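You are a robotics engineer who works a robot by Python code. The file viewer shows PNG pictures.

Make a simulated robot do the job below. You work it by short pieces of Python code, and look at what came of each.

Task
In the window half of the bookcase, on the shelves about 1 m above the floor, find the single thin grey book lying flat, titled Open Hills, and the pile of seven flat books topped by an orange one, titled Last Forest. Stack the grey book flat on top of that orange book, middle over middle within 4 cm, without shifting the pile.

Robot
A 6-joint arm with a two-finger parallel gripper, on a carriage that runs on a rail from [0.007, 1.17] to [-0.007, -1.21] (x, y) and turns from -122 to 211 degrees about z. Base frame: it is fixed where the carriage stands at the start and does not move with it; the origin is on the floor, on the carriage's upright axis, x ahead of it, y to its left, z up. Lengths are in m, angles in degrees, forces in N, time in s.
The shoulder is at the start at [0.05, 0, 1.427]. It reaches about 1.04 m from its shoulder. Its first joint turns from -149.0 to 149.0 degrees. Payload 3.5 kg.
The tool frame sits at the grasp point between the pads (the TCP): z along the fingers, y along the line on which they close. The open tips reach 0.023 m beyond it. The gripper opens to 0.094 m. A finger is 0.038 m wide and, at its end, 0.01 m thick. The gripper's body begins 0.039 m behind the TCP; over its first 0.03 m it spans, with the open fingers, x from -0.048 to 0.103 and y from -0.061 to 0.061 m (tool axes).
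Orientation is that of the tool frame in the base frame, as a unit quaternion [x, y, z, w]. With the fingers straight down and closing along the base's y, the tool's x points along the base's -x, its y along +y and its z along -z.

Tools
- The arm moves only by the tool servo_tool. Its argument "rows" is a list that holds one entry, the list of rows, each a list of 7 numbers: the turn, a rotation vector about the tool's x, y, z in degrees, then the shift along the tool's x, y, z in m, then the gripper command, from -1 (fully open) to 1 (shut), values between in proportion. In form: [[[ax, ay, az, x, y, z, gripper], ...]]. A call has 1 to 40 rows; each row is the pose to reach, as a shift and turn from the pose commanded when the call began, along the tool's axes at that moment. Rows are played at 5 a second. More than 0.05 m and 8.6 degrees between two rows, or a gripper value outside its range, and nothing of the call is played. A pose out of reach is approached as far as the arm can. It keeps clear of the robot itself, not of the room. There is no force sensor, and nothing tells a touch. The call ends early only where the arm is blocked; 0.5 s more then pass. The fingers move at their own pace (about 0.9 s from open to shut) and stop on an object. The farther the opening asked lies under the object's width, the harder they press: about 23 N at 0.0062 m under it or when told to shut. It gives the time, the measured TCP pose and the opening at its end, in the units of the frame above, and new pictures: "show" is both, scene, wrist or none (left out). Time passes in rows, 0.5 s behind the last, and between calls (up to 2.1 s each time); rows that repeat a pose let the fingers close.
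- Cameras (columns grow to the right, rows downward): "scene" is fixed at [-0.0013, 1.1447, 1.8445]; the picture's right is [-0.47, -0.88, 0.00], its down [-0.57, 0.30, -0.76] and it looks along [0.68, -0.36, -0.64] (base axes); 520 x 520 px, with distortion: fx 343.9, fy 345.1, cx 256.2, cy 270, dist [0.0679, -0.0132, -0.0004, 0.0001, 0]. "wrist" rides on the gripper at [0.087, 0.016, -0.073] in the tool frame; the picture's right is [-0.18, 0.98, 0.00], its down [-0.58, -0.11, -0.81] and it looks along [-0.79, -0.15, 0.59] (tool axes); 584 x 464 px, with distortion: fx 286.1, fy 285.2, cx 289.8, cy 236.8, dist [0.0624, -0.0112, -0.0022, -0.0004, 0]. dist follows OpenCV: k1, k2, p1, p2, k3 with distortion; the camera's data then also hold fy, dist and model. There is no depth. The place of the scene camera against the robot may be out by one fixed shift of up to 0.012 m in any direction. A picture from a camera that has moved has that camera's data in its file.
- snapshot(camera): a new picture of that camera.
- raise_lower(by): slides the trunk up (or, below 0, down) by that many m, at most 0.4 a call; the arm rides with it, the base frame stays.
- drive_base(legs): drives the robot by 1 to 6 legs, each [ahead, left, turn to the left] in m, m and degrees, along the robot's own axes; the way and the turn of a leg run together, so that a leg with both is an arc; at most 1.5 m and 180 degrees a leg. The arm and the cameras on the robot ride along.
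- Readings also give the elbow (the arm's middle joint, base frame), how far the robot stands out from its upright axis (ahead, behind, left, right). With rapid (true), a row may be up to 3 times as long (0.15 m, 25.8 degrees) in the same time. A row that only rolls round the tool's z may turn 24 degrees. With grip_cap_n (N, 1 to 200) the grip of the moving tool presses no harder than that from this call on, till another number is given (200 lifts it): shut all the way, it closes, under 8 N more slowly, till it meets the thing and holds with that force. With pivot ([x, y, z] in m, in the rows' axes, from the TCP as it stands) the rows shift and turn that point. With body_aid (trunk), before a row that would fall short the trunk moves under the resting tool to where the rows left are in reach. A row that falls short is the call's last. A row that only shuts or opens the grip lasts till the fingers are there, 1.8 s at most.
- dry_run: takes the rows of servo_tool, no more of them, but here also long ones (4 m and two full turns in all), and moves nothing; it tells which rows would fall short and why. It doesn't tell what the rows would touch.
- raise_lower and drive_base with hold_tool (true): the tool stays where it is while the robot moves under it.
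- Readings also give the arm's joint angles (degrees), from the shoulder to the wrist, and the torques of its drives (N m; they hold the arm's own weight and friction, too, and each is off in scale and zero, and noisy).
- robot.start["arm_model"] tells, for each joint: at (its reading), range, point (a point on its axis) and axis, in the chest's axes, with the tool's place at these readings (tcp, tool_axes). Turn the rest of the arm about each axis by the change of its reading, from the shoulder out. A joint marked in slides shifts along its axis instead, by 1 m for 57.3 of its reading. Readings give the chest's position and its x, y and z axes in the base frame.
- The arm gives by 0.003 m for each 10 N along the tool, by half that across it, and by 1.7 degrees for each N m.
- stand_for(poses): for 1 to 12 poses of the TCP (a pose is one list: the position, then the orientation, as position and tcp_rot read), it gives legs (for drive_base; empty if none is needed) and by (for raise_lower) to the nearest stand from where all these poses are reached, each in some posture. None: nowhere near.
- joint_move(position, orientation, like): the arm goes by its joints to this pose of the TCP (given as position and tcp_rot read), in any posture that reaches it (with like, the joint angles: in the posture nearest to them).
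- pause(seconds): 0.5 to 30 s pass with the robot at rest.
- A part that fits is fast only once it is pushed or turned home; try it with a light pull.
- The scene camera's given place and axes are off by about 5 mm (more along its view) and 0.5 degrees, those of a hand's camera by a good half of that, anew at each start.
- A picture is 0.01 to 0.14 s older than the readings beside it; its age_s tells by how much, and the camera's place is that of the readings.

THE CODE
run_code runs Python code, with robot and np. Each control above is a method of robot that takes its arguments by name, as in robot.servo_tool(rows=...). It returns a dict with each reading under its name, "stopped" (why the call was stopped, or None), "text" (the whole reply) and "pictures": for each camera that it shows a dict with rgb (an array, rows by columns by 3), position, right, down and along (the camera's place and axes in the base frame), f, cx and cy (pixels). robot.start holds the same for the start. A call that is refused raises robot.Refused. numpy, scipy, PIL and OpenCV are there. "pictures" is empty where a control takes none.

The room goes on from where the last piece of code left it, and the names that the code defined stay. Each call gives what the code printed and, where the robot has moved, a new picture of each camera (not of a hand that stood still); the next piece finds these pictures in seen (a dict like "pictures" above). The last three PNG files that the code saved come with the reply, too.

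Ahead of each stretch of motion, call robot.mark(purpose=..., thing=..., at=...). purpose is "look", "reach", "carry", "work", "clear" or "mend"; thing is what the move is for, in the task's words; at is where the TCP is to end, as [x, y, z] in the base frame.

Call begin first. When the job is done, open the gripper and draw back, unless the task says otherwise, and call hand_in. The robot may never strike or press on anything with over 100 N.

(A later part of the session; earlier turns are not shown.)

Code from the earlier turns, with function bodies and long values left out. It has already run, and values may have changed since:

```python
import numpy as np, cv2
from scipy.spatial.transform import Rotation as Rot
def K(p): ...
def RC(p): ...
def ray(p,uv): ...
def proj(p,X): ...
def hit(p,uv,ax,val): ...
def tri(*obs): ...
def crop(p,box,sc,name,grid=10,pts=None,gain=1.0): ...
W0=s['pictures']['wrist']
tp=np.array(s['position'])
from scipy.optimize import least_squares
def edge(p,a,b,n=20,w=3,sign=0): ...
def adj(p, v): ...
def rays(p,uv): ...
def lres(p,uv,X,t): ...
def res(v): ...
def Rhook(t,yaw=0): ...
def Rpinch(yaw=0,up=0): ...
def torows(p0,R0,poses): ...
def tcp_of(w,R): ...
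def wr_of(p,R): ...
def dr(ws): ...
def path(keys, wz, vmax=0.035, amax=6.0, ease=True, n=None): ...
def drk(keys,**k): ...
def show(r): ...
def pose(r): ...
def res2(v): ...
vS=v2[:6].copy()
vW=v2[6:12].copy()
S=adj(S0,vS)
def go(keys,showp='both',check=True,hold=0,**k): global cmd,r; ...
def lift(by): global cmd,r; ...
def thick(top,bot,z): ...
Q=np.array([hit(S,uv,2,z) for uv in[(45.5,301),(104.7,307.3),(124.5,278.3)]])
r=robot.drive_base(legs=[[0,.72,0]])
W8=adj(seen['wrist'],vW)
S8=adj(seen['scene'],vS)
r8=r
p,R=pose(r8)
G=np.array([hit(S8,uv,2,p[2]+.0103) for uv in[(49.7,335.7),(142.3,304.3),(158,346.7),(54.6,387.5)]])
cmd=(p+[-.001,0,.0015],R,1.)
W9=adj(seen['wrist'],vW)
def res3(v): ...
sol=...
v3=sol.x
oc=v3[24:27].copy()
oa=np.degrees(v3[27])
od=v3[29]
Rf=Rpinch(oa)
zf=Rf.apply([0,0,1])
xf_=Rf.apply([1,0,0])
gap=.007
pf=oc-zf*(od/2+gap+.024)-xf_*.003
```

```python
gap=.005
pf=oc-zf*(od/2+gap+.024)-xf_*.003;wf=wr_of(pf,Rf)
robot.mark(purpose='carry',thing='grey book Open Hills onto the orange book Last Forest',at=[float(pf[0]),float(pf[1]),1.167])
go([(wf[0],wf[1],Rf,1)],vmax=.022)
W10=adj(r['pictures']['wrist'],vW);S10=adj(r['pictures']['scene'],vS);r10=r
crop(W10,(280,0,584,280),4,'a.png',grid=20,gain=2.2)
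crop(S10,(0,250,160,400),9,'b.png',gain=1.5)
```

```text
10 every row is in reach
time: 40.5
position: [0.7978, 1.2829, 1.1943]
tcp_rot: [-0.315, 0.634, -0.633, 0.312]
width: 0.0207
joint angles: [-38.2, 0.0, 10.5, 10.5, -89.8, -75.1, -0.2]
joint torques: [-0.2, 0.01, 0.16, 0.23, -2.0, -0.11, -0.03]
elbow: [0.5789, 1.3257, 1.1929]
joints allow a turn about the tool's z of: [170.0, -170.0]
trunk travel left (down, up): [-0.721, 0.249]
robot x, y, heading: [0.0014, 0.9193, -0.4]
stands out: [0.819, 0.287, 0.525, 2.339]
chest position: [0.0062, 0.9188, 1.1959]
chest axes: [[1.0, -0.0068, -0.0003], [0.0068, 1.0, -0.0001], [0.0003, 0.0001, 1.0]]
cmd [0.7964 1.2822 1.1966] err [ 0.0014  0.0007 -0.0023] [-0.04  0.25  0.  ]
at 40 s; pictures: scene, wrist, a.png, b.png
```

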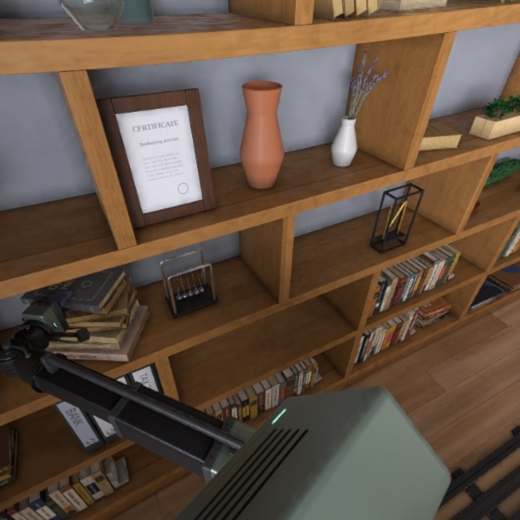

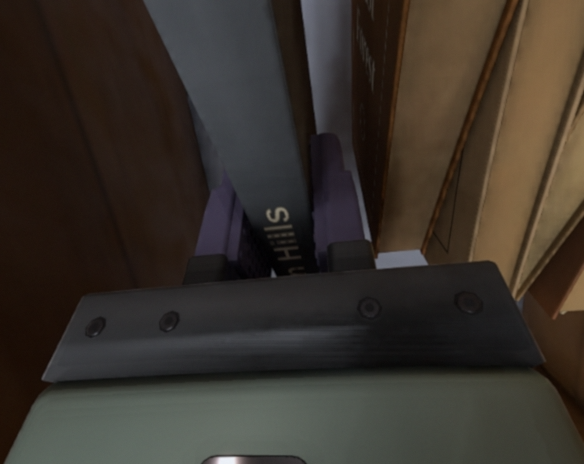

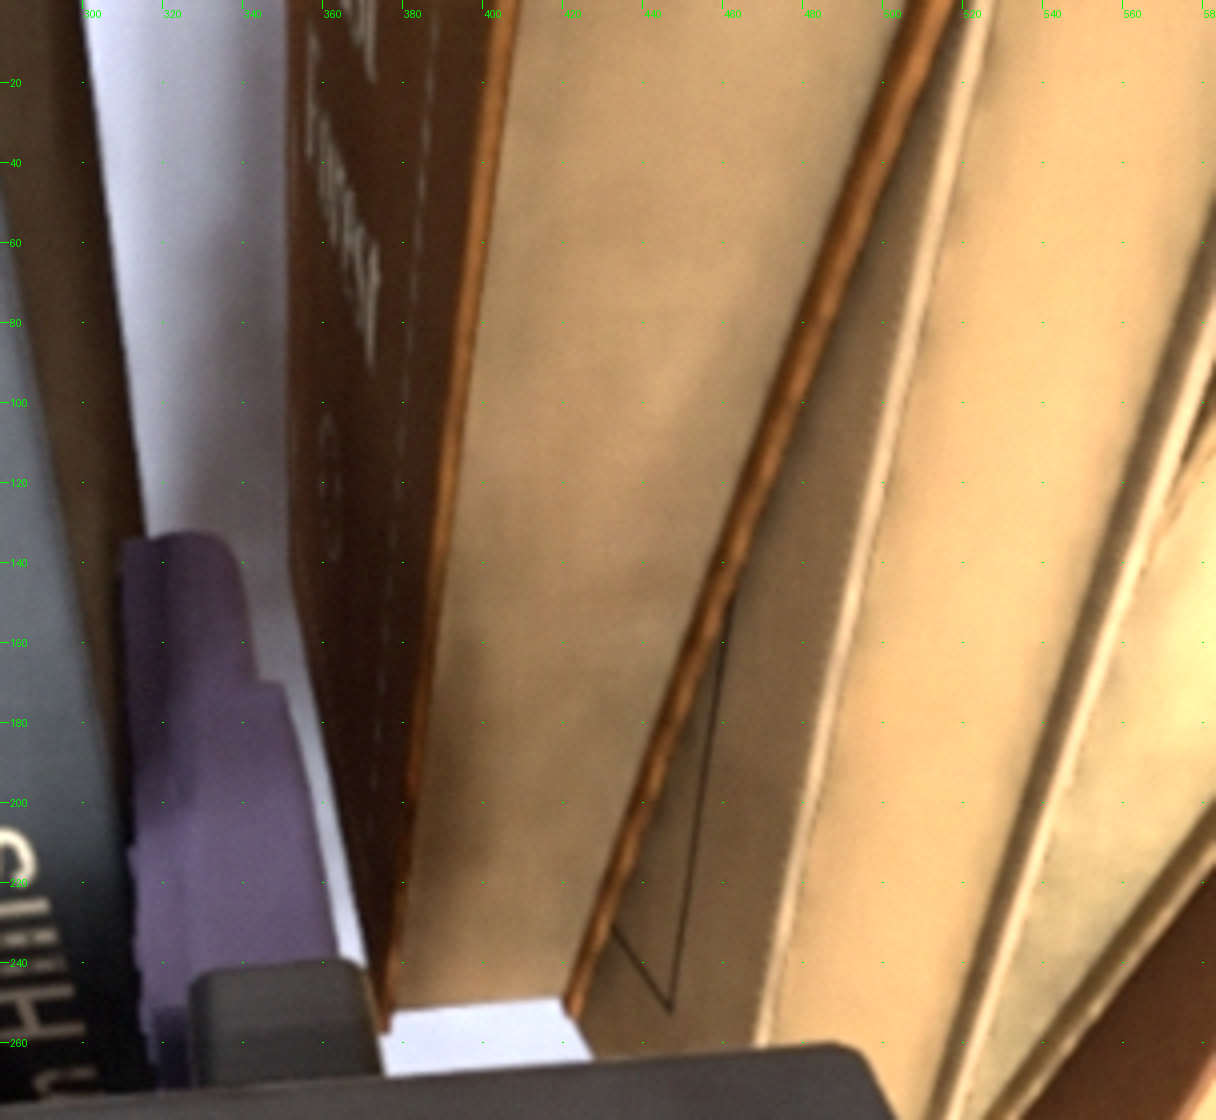

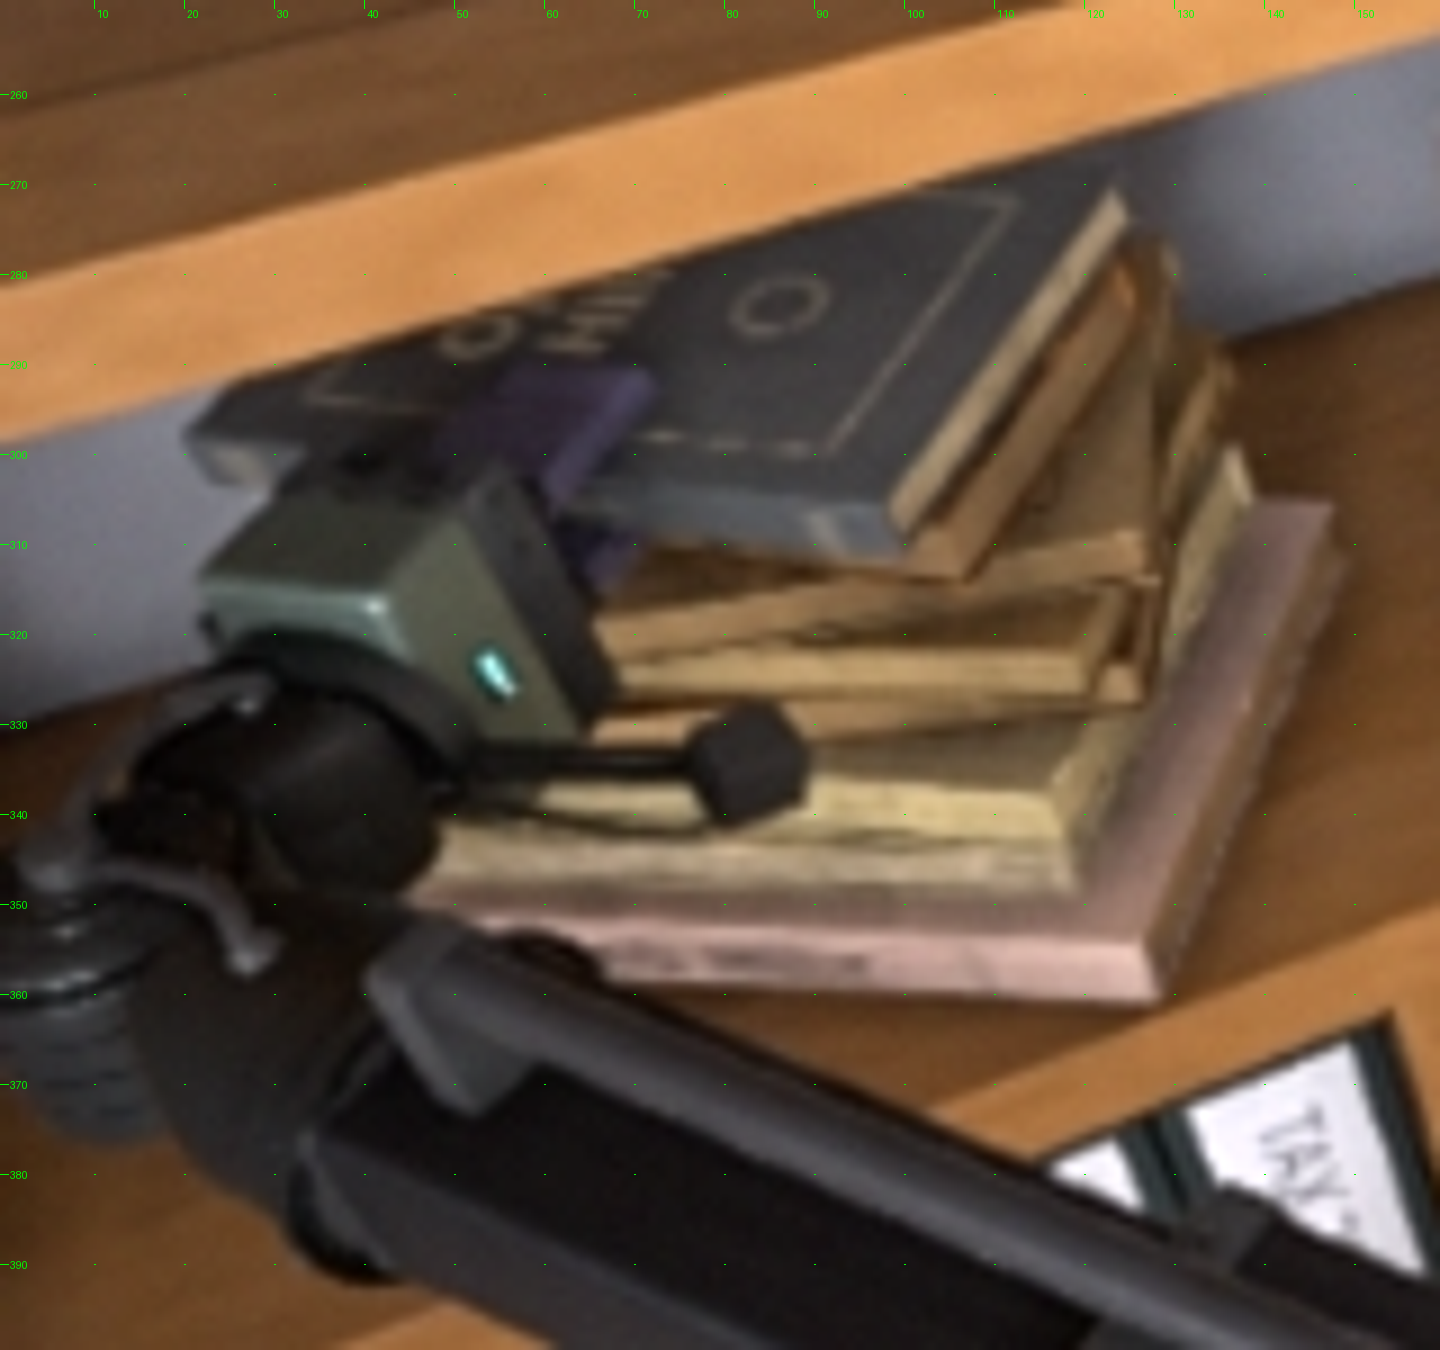

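```python
ea=edge(W10,(403,5),(378,220),10,2.5,1);ebm=edge(W10,(517,5),(428,245),10,3,-1)
crop(W10,(330,0,540,280),4,'a.png',grid=20,gain=2.2,pts=np.vstack([ea,ebm]))
e9a=edge(W9,(386.5,95),(380,160),4,2.5,1)
def res4(v):
    r=list(res3(v[:40]));C=adj(W10,v[6:12]+v[40:46]);r+=list(v[40:43]/.001)+list(v[43:46]/np.radians(.2))
    cx,cy,zt,a,l,d,t=v[24:31];Rb=Rot.from_euler('z',a);cn=lambda i,j,k:np.array([cx,cy,zt])+Rb.apply([i*d/2,j*l/2,-k*t])
    r+=list(lres(C,ea,cn(-1,0,0),Rb.apply([0,1,0]))/1.5)+list(lres(C,ebm,cn(-1,0,1),Rb.apply([0,1,0]))/1.5)
    for c,uv,sg in[((-1,1,0),(374.3,258),1),((-1,1,1),(424,254.5),1),((1,1,0),(351.8,143),2.5)]: r+=list((proj(C,cn(*c))[0]-uv)/sg)
    return np.array(r)
sol=least_squares(res4,np.r_[v3,np.zeros(6)]);v4=sol.x
print(v4[24:31].round(4),np.degrees(v4[27]),v4[6:12].round(4),v4[40:].round(4),np.sqrt(np.mean(sol.fun**2)))
# express in the tool frame through the camera, so that reading noise drops out
C=adj(W10,v4[6:12]+v4[40:46]);Cn=adj(W10,v4[6:12]);p,R=pose(r10)
def totool(X): return R.inv().apply(Cn['position']+RC(Cn)@(RC(C).T@(X-C['position']))-p)
cx,cy,zt,a,l,d,t=v4[24:31];Rb=Rot.from_euler('z',a);cn=lambda i,j,k:np.array([cx,cy,zt])+Rb.apply([i*d/2,j*l/2,-k*t])
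for c in[(-1,0,0),(-1,-1,0),(-1,1,0),(1,0,0),(0,0,0)]:print(c,totool(cn(*c)).round(4))
for uv in[(309.5,135),(330,132.5),(338,138)]:
    o,dd=ray(Cn,uv);o=R.inv().apply(o-p);dd=R.inv().apply(dd);print('tip',uv,(o+dd*(.019-o[0])/dd[0]).round(4))
for uv in[(301,5),(315.5,130)]:
    o,dd=ray(Cn,uv);o=R.inv().apply(o-p);dd=R.inv().apply(dd);print('book far bottom edge',(o+dd*(.137-o[2])/dd[2]).round(4))
```

```text
[ 0.8639  1.2257  1.1556 -0.6519  0.1682  0.1211  0.0299] -37.35101520667656 [-0.0006 -0.0002 -0.0006 -0.0001  0.0013 -0.0009] [-0.0007 -0.0002  0.0004 -0.0004 -0.0001 -0.0015] 0.582814216798432
(-1, 0, 0) [0.0053 0.0393 0.0265]
(-1, -1, 0) [0.0894 0.0397 0.0264]
(-1, 1, 0) [-0.0788  0.039   0.0265]
(1, 0, 0) [0.0054 0.0391 0.1476]
(0, 0, 0) [0.0053 0.0392 0.087 ]
tip (309.5, 135) [0.019  0.0096 0.0268]
tip (330, 132.5) [0.019  0.0175 0.0263]
tip (338, 138) [0.019  0.0201 0.0221]
book far bottom edge [0.0274 0.0092 0.137 ]
book far bottom edge [-0.0531  0.0088  0.137 ]
at 40 s; pictures: a.png
```

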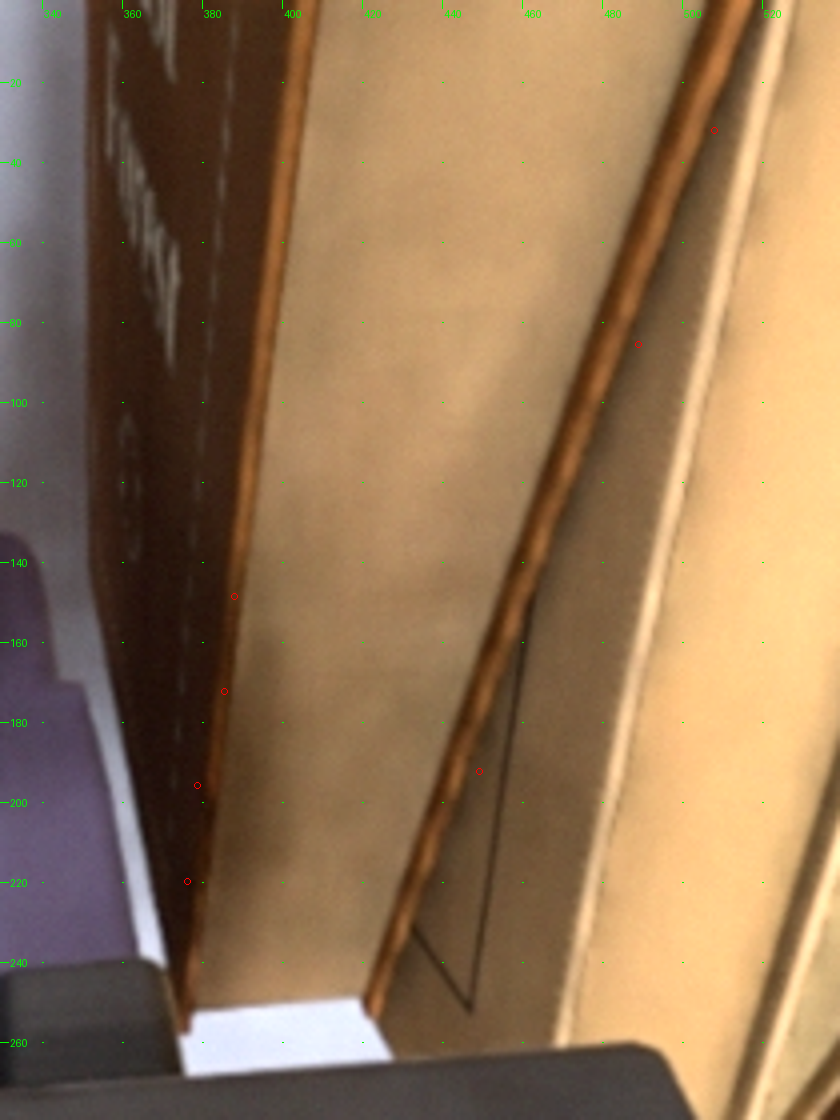

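```python
ea=edge(W10,(402.3,5),(384,170),10,3,-1);ebm=edge(W10,(516.5,5),(428,242),12,2.5,0)
crop(W10,(330,0,540,280),4,'a.png',grid=20,gain=2.2,pts=np.vstack([ea,ebm]))
sol=least_squares(res4,v4,loss='soft_l1');v4=sol.x
print(v4[24:31].round(4),np.degrees(v4[27]),v4[6:12].round(4),v4[40:].round(4),np.sqrt(np.mean(sol.fun**2)))
C=adj(W10,v4[6:12]+v4[40:46]);Cn=adj(W10,v4[6:12])
cx,cy,zt,a,l,d,t=v4[24:31];Rb=Rot.from_euler('z',a)
for c in[(-1,0,0),(-1,-1,0),(-1,1,0),(1,0,0),(0,0,0)]:print(c,totool(cn(*c)).round(4))
for uv in[(309.5,135),(330,132.5),(338,138)]:
    o,dd=ray(Cn,uv);o=R.inv().apply(o-p);dd=R.inv().apply(dd);print('tip',uv,(o+dd*(.019-o[0])/dd[0]).round(4))
# check the hand camera against the known finger tips (open, first picture)
Wn=adj(W0,vW+v4[6:12])
print(proj(Wn,[tp+[sx*.019,sy,-.023] for sx in(-1,1) for sy in (.047,-.047)]).round(1),'seen: (415.5,117.5) (163,157.7) (402,188) (203.5,217)')
```

```text
[ 0.8651  1.2254  1.1553 -0.649   0.1687  0.1217  0.0296] -37.18771843875127 [-0.0004 -0.0003 -0.0005  0.0004  0.0007 -0.0001] [-0.0005 -0.0001  0.0001  0.0002 -0.0007 -0.0005] 0.46568832835987406
(-1, 0, 0) [0.0049 0.0396 0.0274]
(-1, -1, 0) [0.0892 0.0398 0.0277]
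(-1, 1, 0) [-0.0795  0.0393  0.0272]
(1, 0, 0) [0.0045 0.0393 0.1492]
(0, 0, 0) [0.0047 0.0394 0.0883]
tip (309.5, 135) [0.019  0.0097 0.0269]
tip (330, 132.5) [0.019  0.0176 0.0264]
tip (338, 138) [0.019  0.0203 0.0222]
[[410.  116.9]
 [167.5 155.9]
 [397.1 192.4]
 [207.  215.7]] seen: (415.5,117.5) (163,157.7) (402,188) (203.5,217)
at 40 s; pictures: a.png
```

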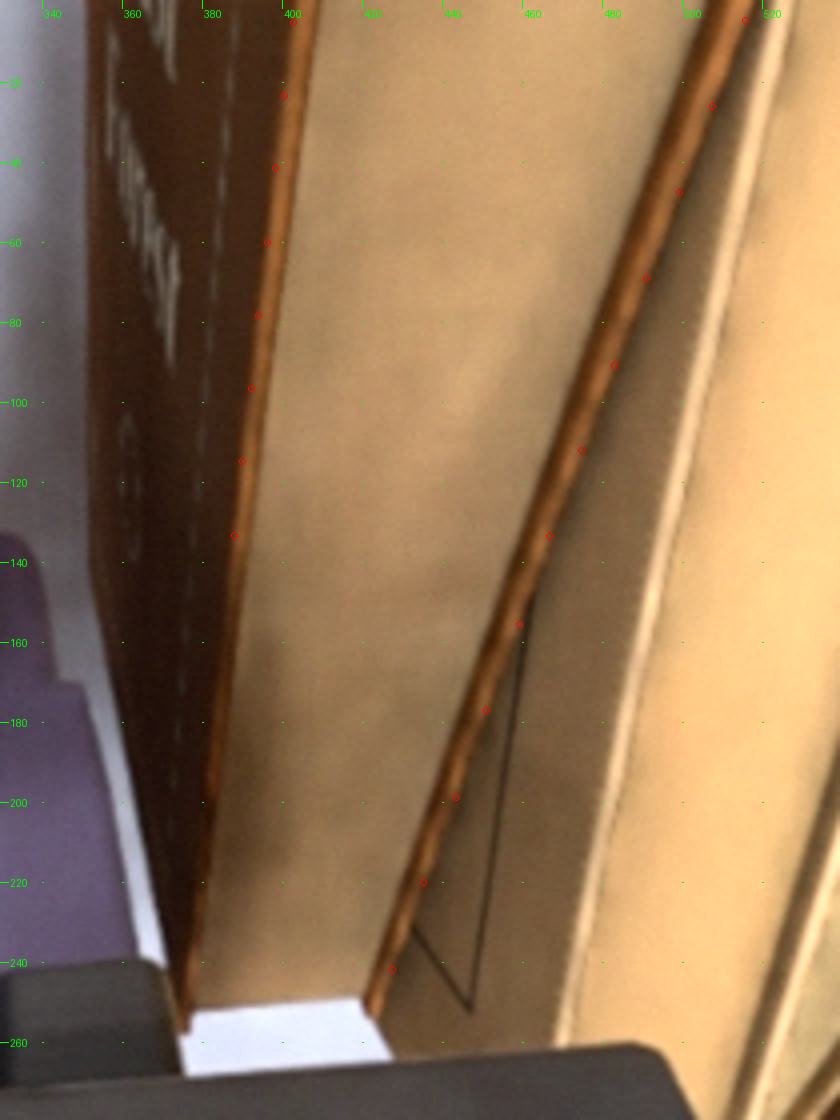

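```python
w=wr_of(cmd[0],cmd[1])-zf*.0035
go([(w[0],w[1],Rf,1)],showp='none',n=1)
lift(-.0285)
W11=adj(robot.snapshot(camera='wrist')['pictures']['wrist'],vW);S11=adj(robot.snapshot(camera='scene')['pictures']['scene'],vS)
crop(W11,(240,0,544,280),4,'a.png',grid=20,gain=2.2)
crop(S11,(0,250,160,400),9,'b.png',gain=1.5)
```

```text
1 every row is in reach
time: 41.0
position: [0.794, 1.2855, 1.1945]
tcp_rot: [-0.315, 0.634, -0.634, 0.311]
width: 0.0207
joint angles: [-38.4, 0.0, 10.4, 10.4, -89.8, -75.4, -0.2]
joint torques: [0.1, 0.01, -0.27, -0.16, -2.04, 0.01, -0.02]
elbow: [0.5798, 1.3295, 1.1941]
joints allow a turn about the tool's z of: [170.0, -170.0]
trunk travel left (down, up): [-0.721, 0.249]
robot x, y, heading: [0.0014, 0.9193, -0.4]
stands out: [0.816, 0.287, 0.527, 2.339]
chest position: [0.0062, 0.9188, 1.1959]
chest axes: [[1.0, -0.0068, -0.0003], [0.0068, 1.0, -0.0001], [0.0003, 0.0001, 1.0]]
cmd [0.7936 1.2843 1.1966] err [ 0.0004  0.0012 -0.0021] [-0.14  0.29 -0.11]
time: 42.0
position: [0.7941, 1.2852, 1.1661]
tcp_rot: [-0.314, 0.635, -0.633, 0.313]
width: 0.0207
joint angles: [-38.4, 0.0, 10.4, 10.4, -89.8, -75.3, -0.1]
joint torques: [0.33, 0.0, -0.14, 0.05, -2.01, 0.02, -0.01]
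elbow: [0.5781, 1.3273, 1.1672]
trunk travel left (down, up): [-0.692, 0.278]
robot x, y, heading: [0.0014, 0.9193, -0.4]
stands out: [0.817, 0.287, 0.527, 2.339]
chest position: [0.0045, 0.919, 1.1669]
chest axes: [[1.0, -0.0068, -0.0004], [0.0068, 1.0, -0.0002], [0.0004, 0.0002, 1.0]]
cmd [0.7936 1.2843 1.1681] err [ 0.0005  0.0009 -0.002 ]
at 42 s; pictures: scene, wrist, a.png, b.png
```

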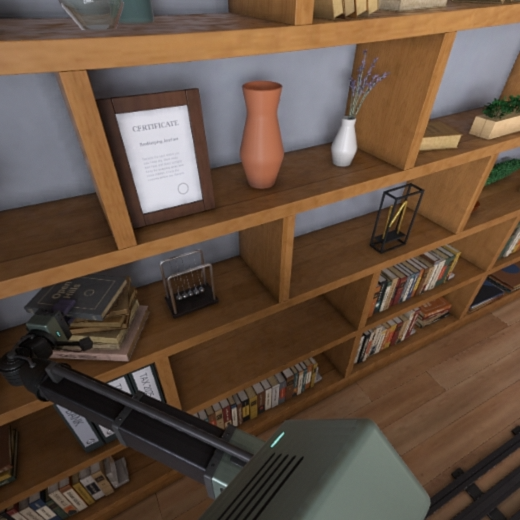

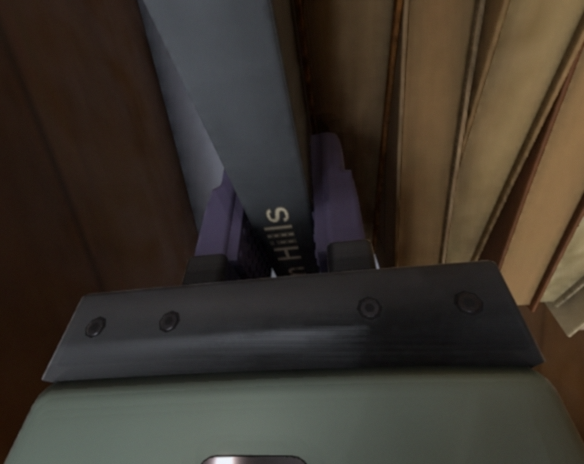

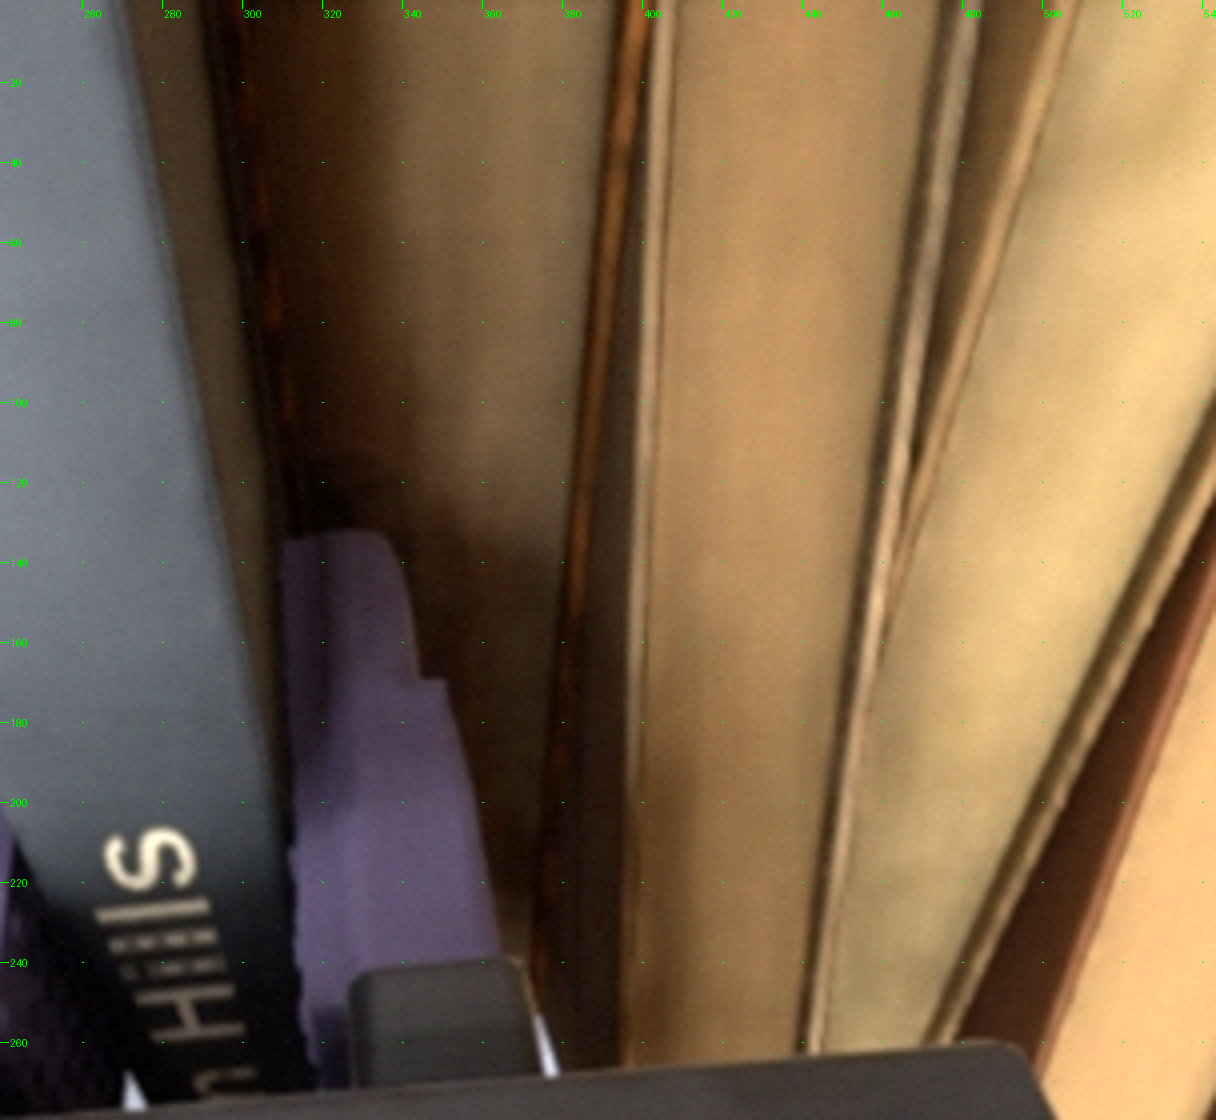

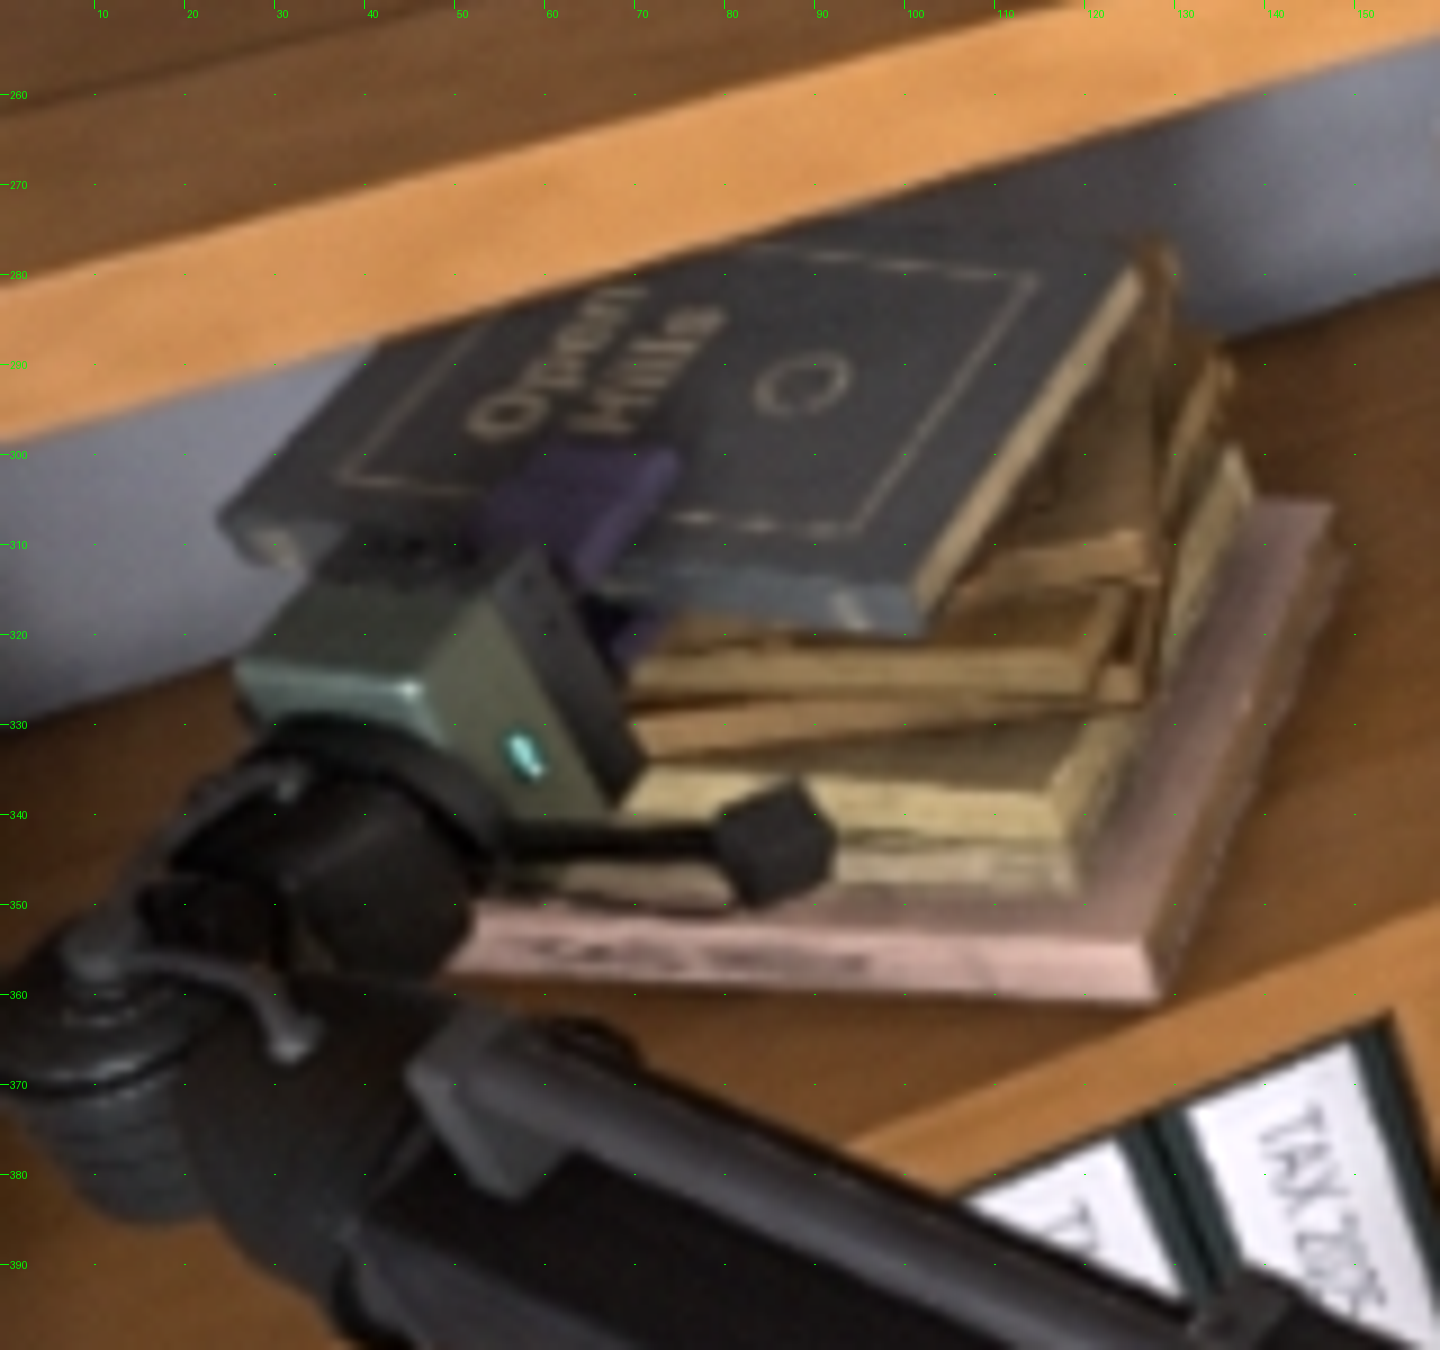

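```python
Sx=adj(S11,v4[:6])
G=np.array([hit(Sx,uv,2,1.1775) for uv in[(23.3,306.5),(100.5,314.3),(126.5,277.3)]]);gc=(G[0]+G[2])/2
print(G.round(4),gc.round(4),'offset',np.linalg.norm(gc[:2]-v4[24:26]).round(4),np.linalg.norm(G[0]-G[1]),np.linalg.norm(G[2]-G[1]))
Fr=np.array([hit(Sx,uv,2,1.1775) for uv in[(37.3,302.8),(114.3,280.6)]]);print('frame centre',Fr.mean(0).round(4),np.linalg.norm(Fr.mean(0)[:2]-v4[24:26]).round(4))
g=1-2*.036/.094
pe=cmd[0]-zf*.048
robot.mark(purpose='clear',thing='grey book Open Hills',at=pe.round(3).tolist())
w=wr_of(cmd[0],cmd[1]);we=wr_of(pe,Rf)
ps=[(cmd[0],cmd[1],g)]*3+path([(w[0],w[1],Rf,g),(we[0],we[1],Rf,g)],w[2],vmax=.014)
rows=[torows(cmd[0],cmd[1],ps)];t=robot.dry_run(rows=rows)['text'];print(t)
if 'every row' in t:
    r=robot.servo_tool(rows=rows,show='both');cmd=ps[-1];print(r['text'])
    W12=adj(r['pictures']['wrist'],vW);S12=adj(r['pictures']['scene'],vS);r12=r
    crop(W12,(200,0,504,280),4,'a.png',grid=20,gain=2.2)
    crop(S12,(0,250,160,400),9,'b.png',gain=1.5)
```

```text
[[0.8438 1.3719 1.1775]
 [0.7208 1.2054 1.1775]
 [0.8346 1.1161 1.1775]] [0.8392 1.244  1.1775] offset 0.0318 0.2069516279351237 0.144634872256996
frame centre [0.8391 1.2449 1.1775] 0.0325
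every row is in reach
time: 44.5
position: [0.7556, 1.3139, 1.1673]
tcp_rot: [-0.314, 0.633, -0.633, 0.314]
width: 0.0356
joint angles: [-42.0, 0.0, 10.1, 10.1, -90.0, -78.9, 0.0]
joint torques: [-0.26, 0.02, -0.2, -0.12, -1.06, -0.08, -0.05]
elbow: [0.5446, 1.3489, 1.1675]
joints allow a turn about the tool's z of: [170.0, -170.0]
trunk travel left (down, up): [-0.692, 0.278]
robot x, y, heading: [0.0014, 0.9193, -0.4]
stands out: [0.777, 0.287, 0.556, 2.339]
chest position: [0.0042, 0.9187, 1.1669]
chest axes: [[1.0, -0.0069, -0.0001], [0.0069, 1.0, 0.0], [0.0001, 0.0, 1.0]]
at 45 s; pictures: scene, wrist, a.png, b.png
```

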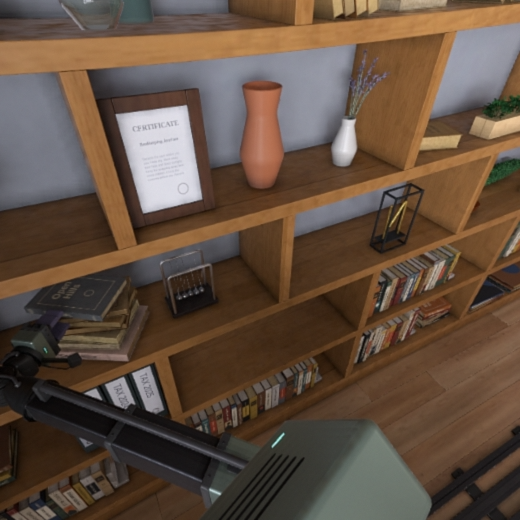

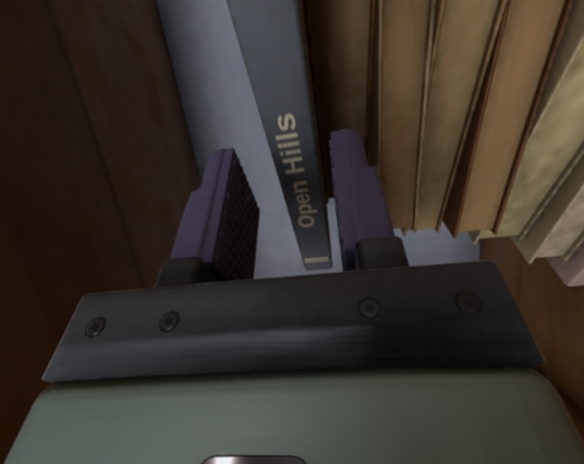

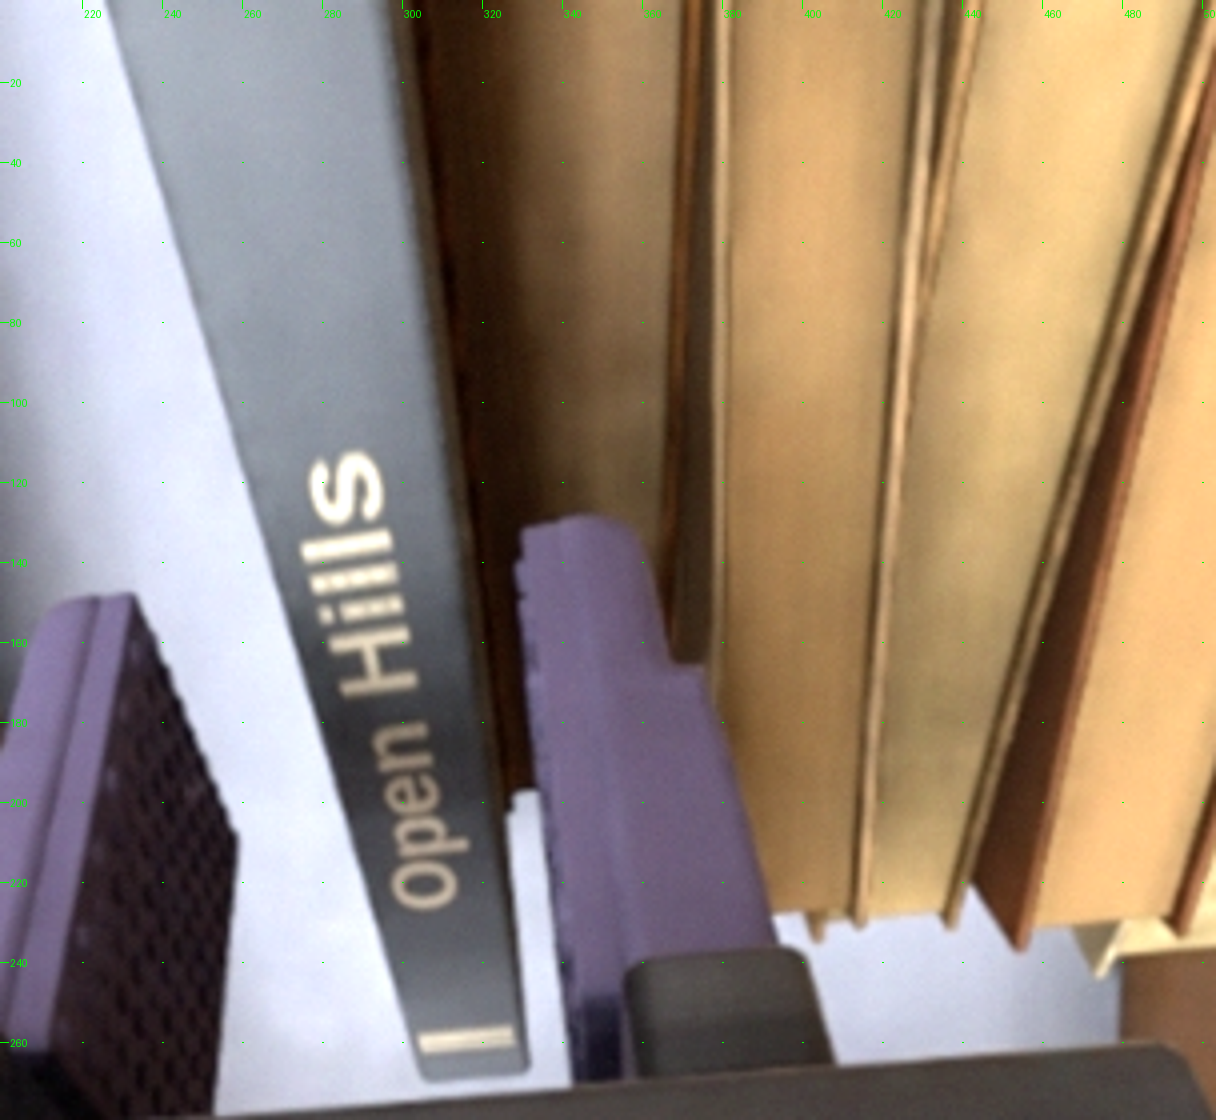

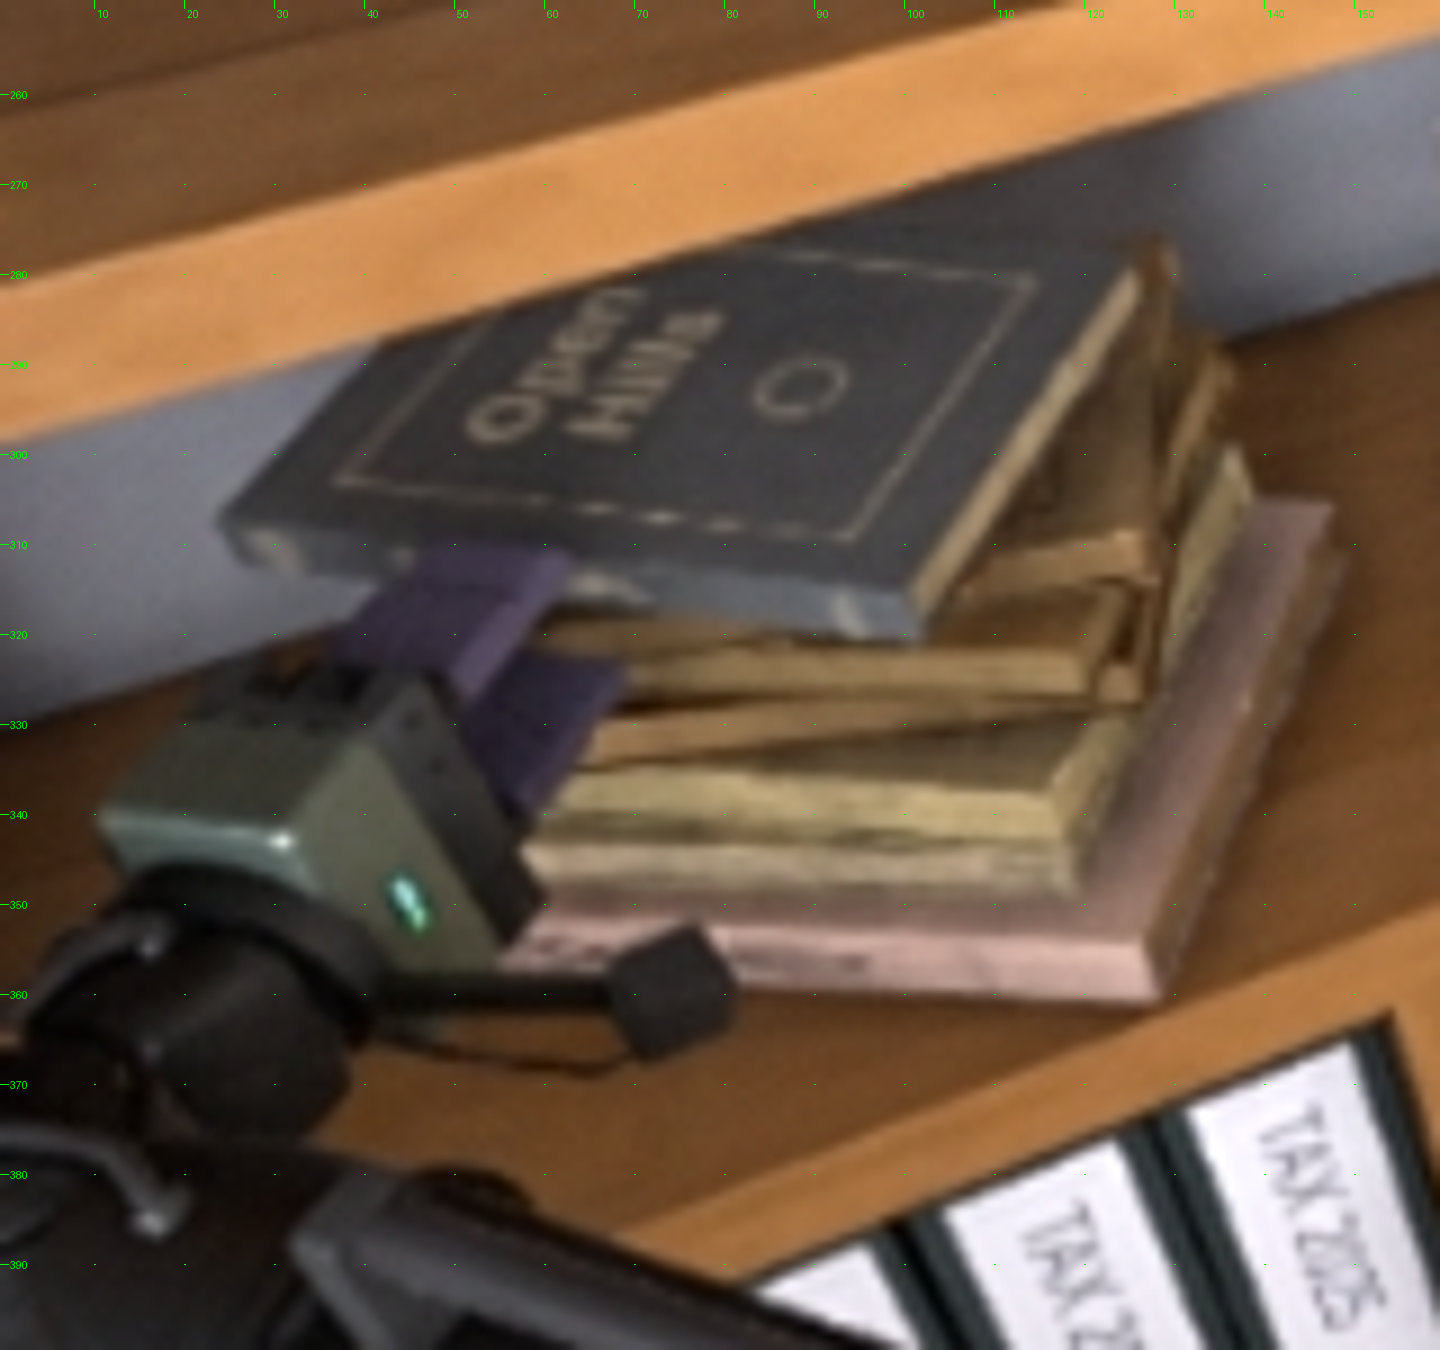

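```python
pe=cmd[0]+zf*.042
robot.mark(purpose='work',thing='push the grey book Open Hills to the middle of the orange book',at=pe.round(3).tolist())
g=.92
w=wr_of(cmd[0],cmd[1]);we=wr_of(pe,Rf)
ps=[(cmd[0],cmd[1],g)]*2+path([(w[0],w[1],Rf,g),(we[0],we[1],Rf,g)],w[2],vmax=.006)
rows=[torows(cmd[0],cmd[1],ps)];t=robot.dry_run(rows=rows)['text'];print(len(ps),t)
if 'every row' in t:
    r=robot.servo_tool(rows=rows,show='both');cmd=ps[-1];print(r['text'])
    W13=adj(r['pictures']['wrist'],vW);S13=adj(r['pictures']['scene'],vS);r13=r
    crop(W13,(200,0,504,280),4,'a.png',grid=20,gain=2.2)
    crop(S13,(0,250,160,400),9,'b.png',gain=1.5)
```

```text
11 every row is in reach
time: 47.5
position: [0.789, 1.2887, 1.1664]
tcp_rot: [-0.314, 0.633, -0.633, 0.314]
width: 0.0033
joint angles: [-38.9, 0.0, 10.4, 10.4, -90.0, -75.8, 0.0]
joint torques: [0.98, 0.0, 0.78, 0.33, -0.97, -0.03, -0.04]
elbow: [0.573, 1.3305, 1.1678]
joints allow a turn about the tool's z of: [170.0, -170.0]
trunk travel left (down, up): [-0.692, 0.278]
robot x, y, heading: [0.0014, 0.9193, -0.4]
stands out: [0.81, 0.287, 0.531, 2.339]
chest position: [0.0046, 0.9186, 1.1669]
chest axes: [[1.0, -0.0068, 0.0001], [0.0068, 1.0, 0.0], [-0.0001, 0.0, 1.0]]
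at 48 s; pictures: scene, wrist, a.png, b.png
```

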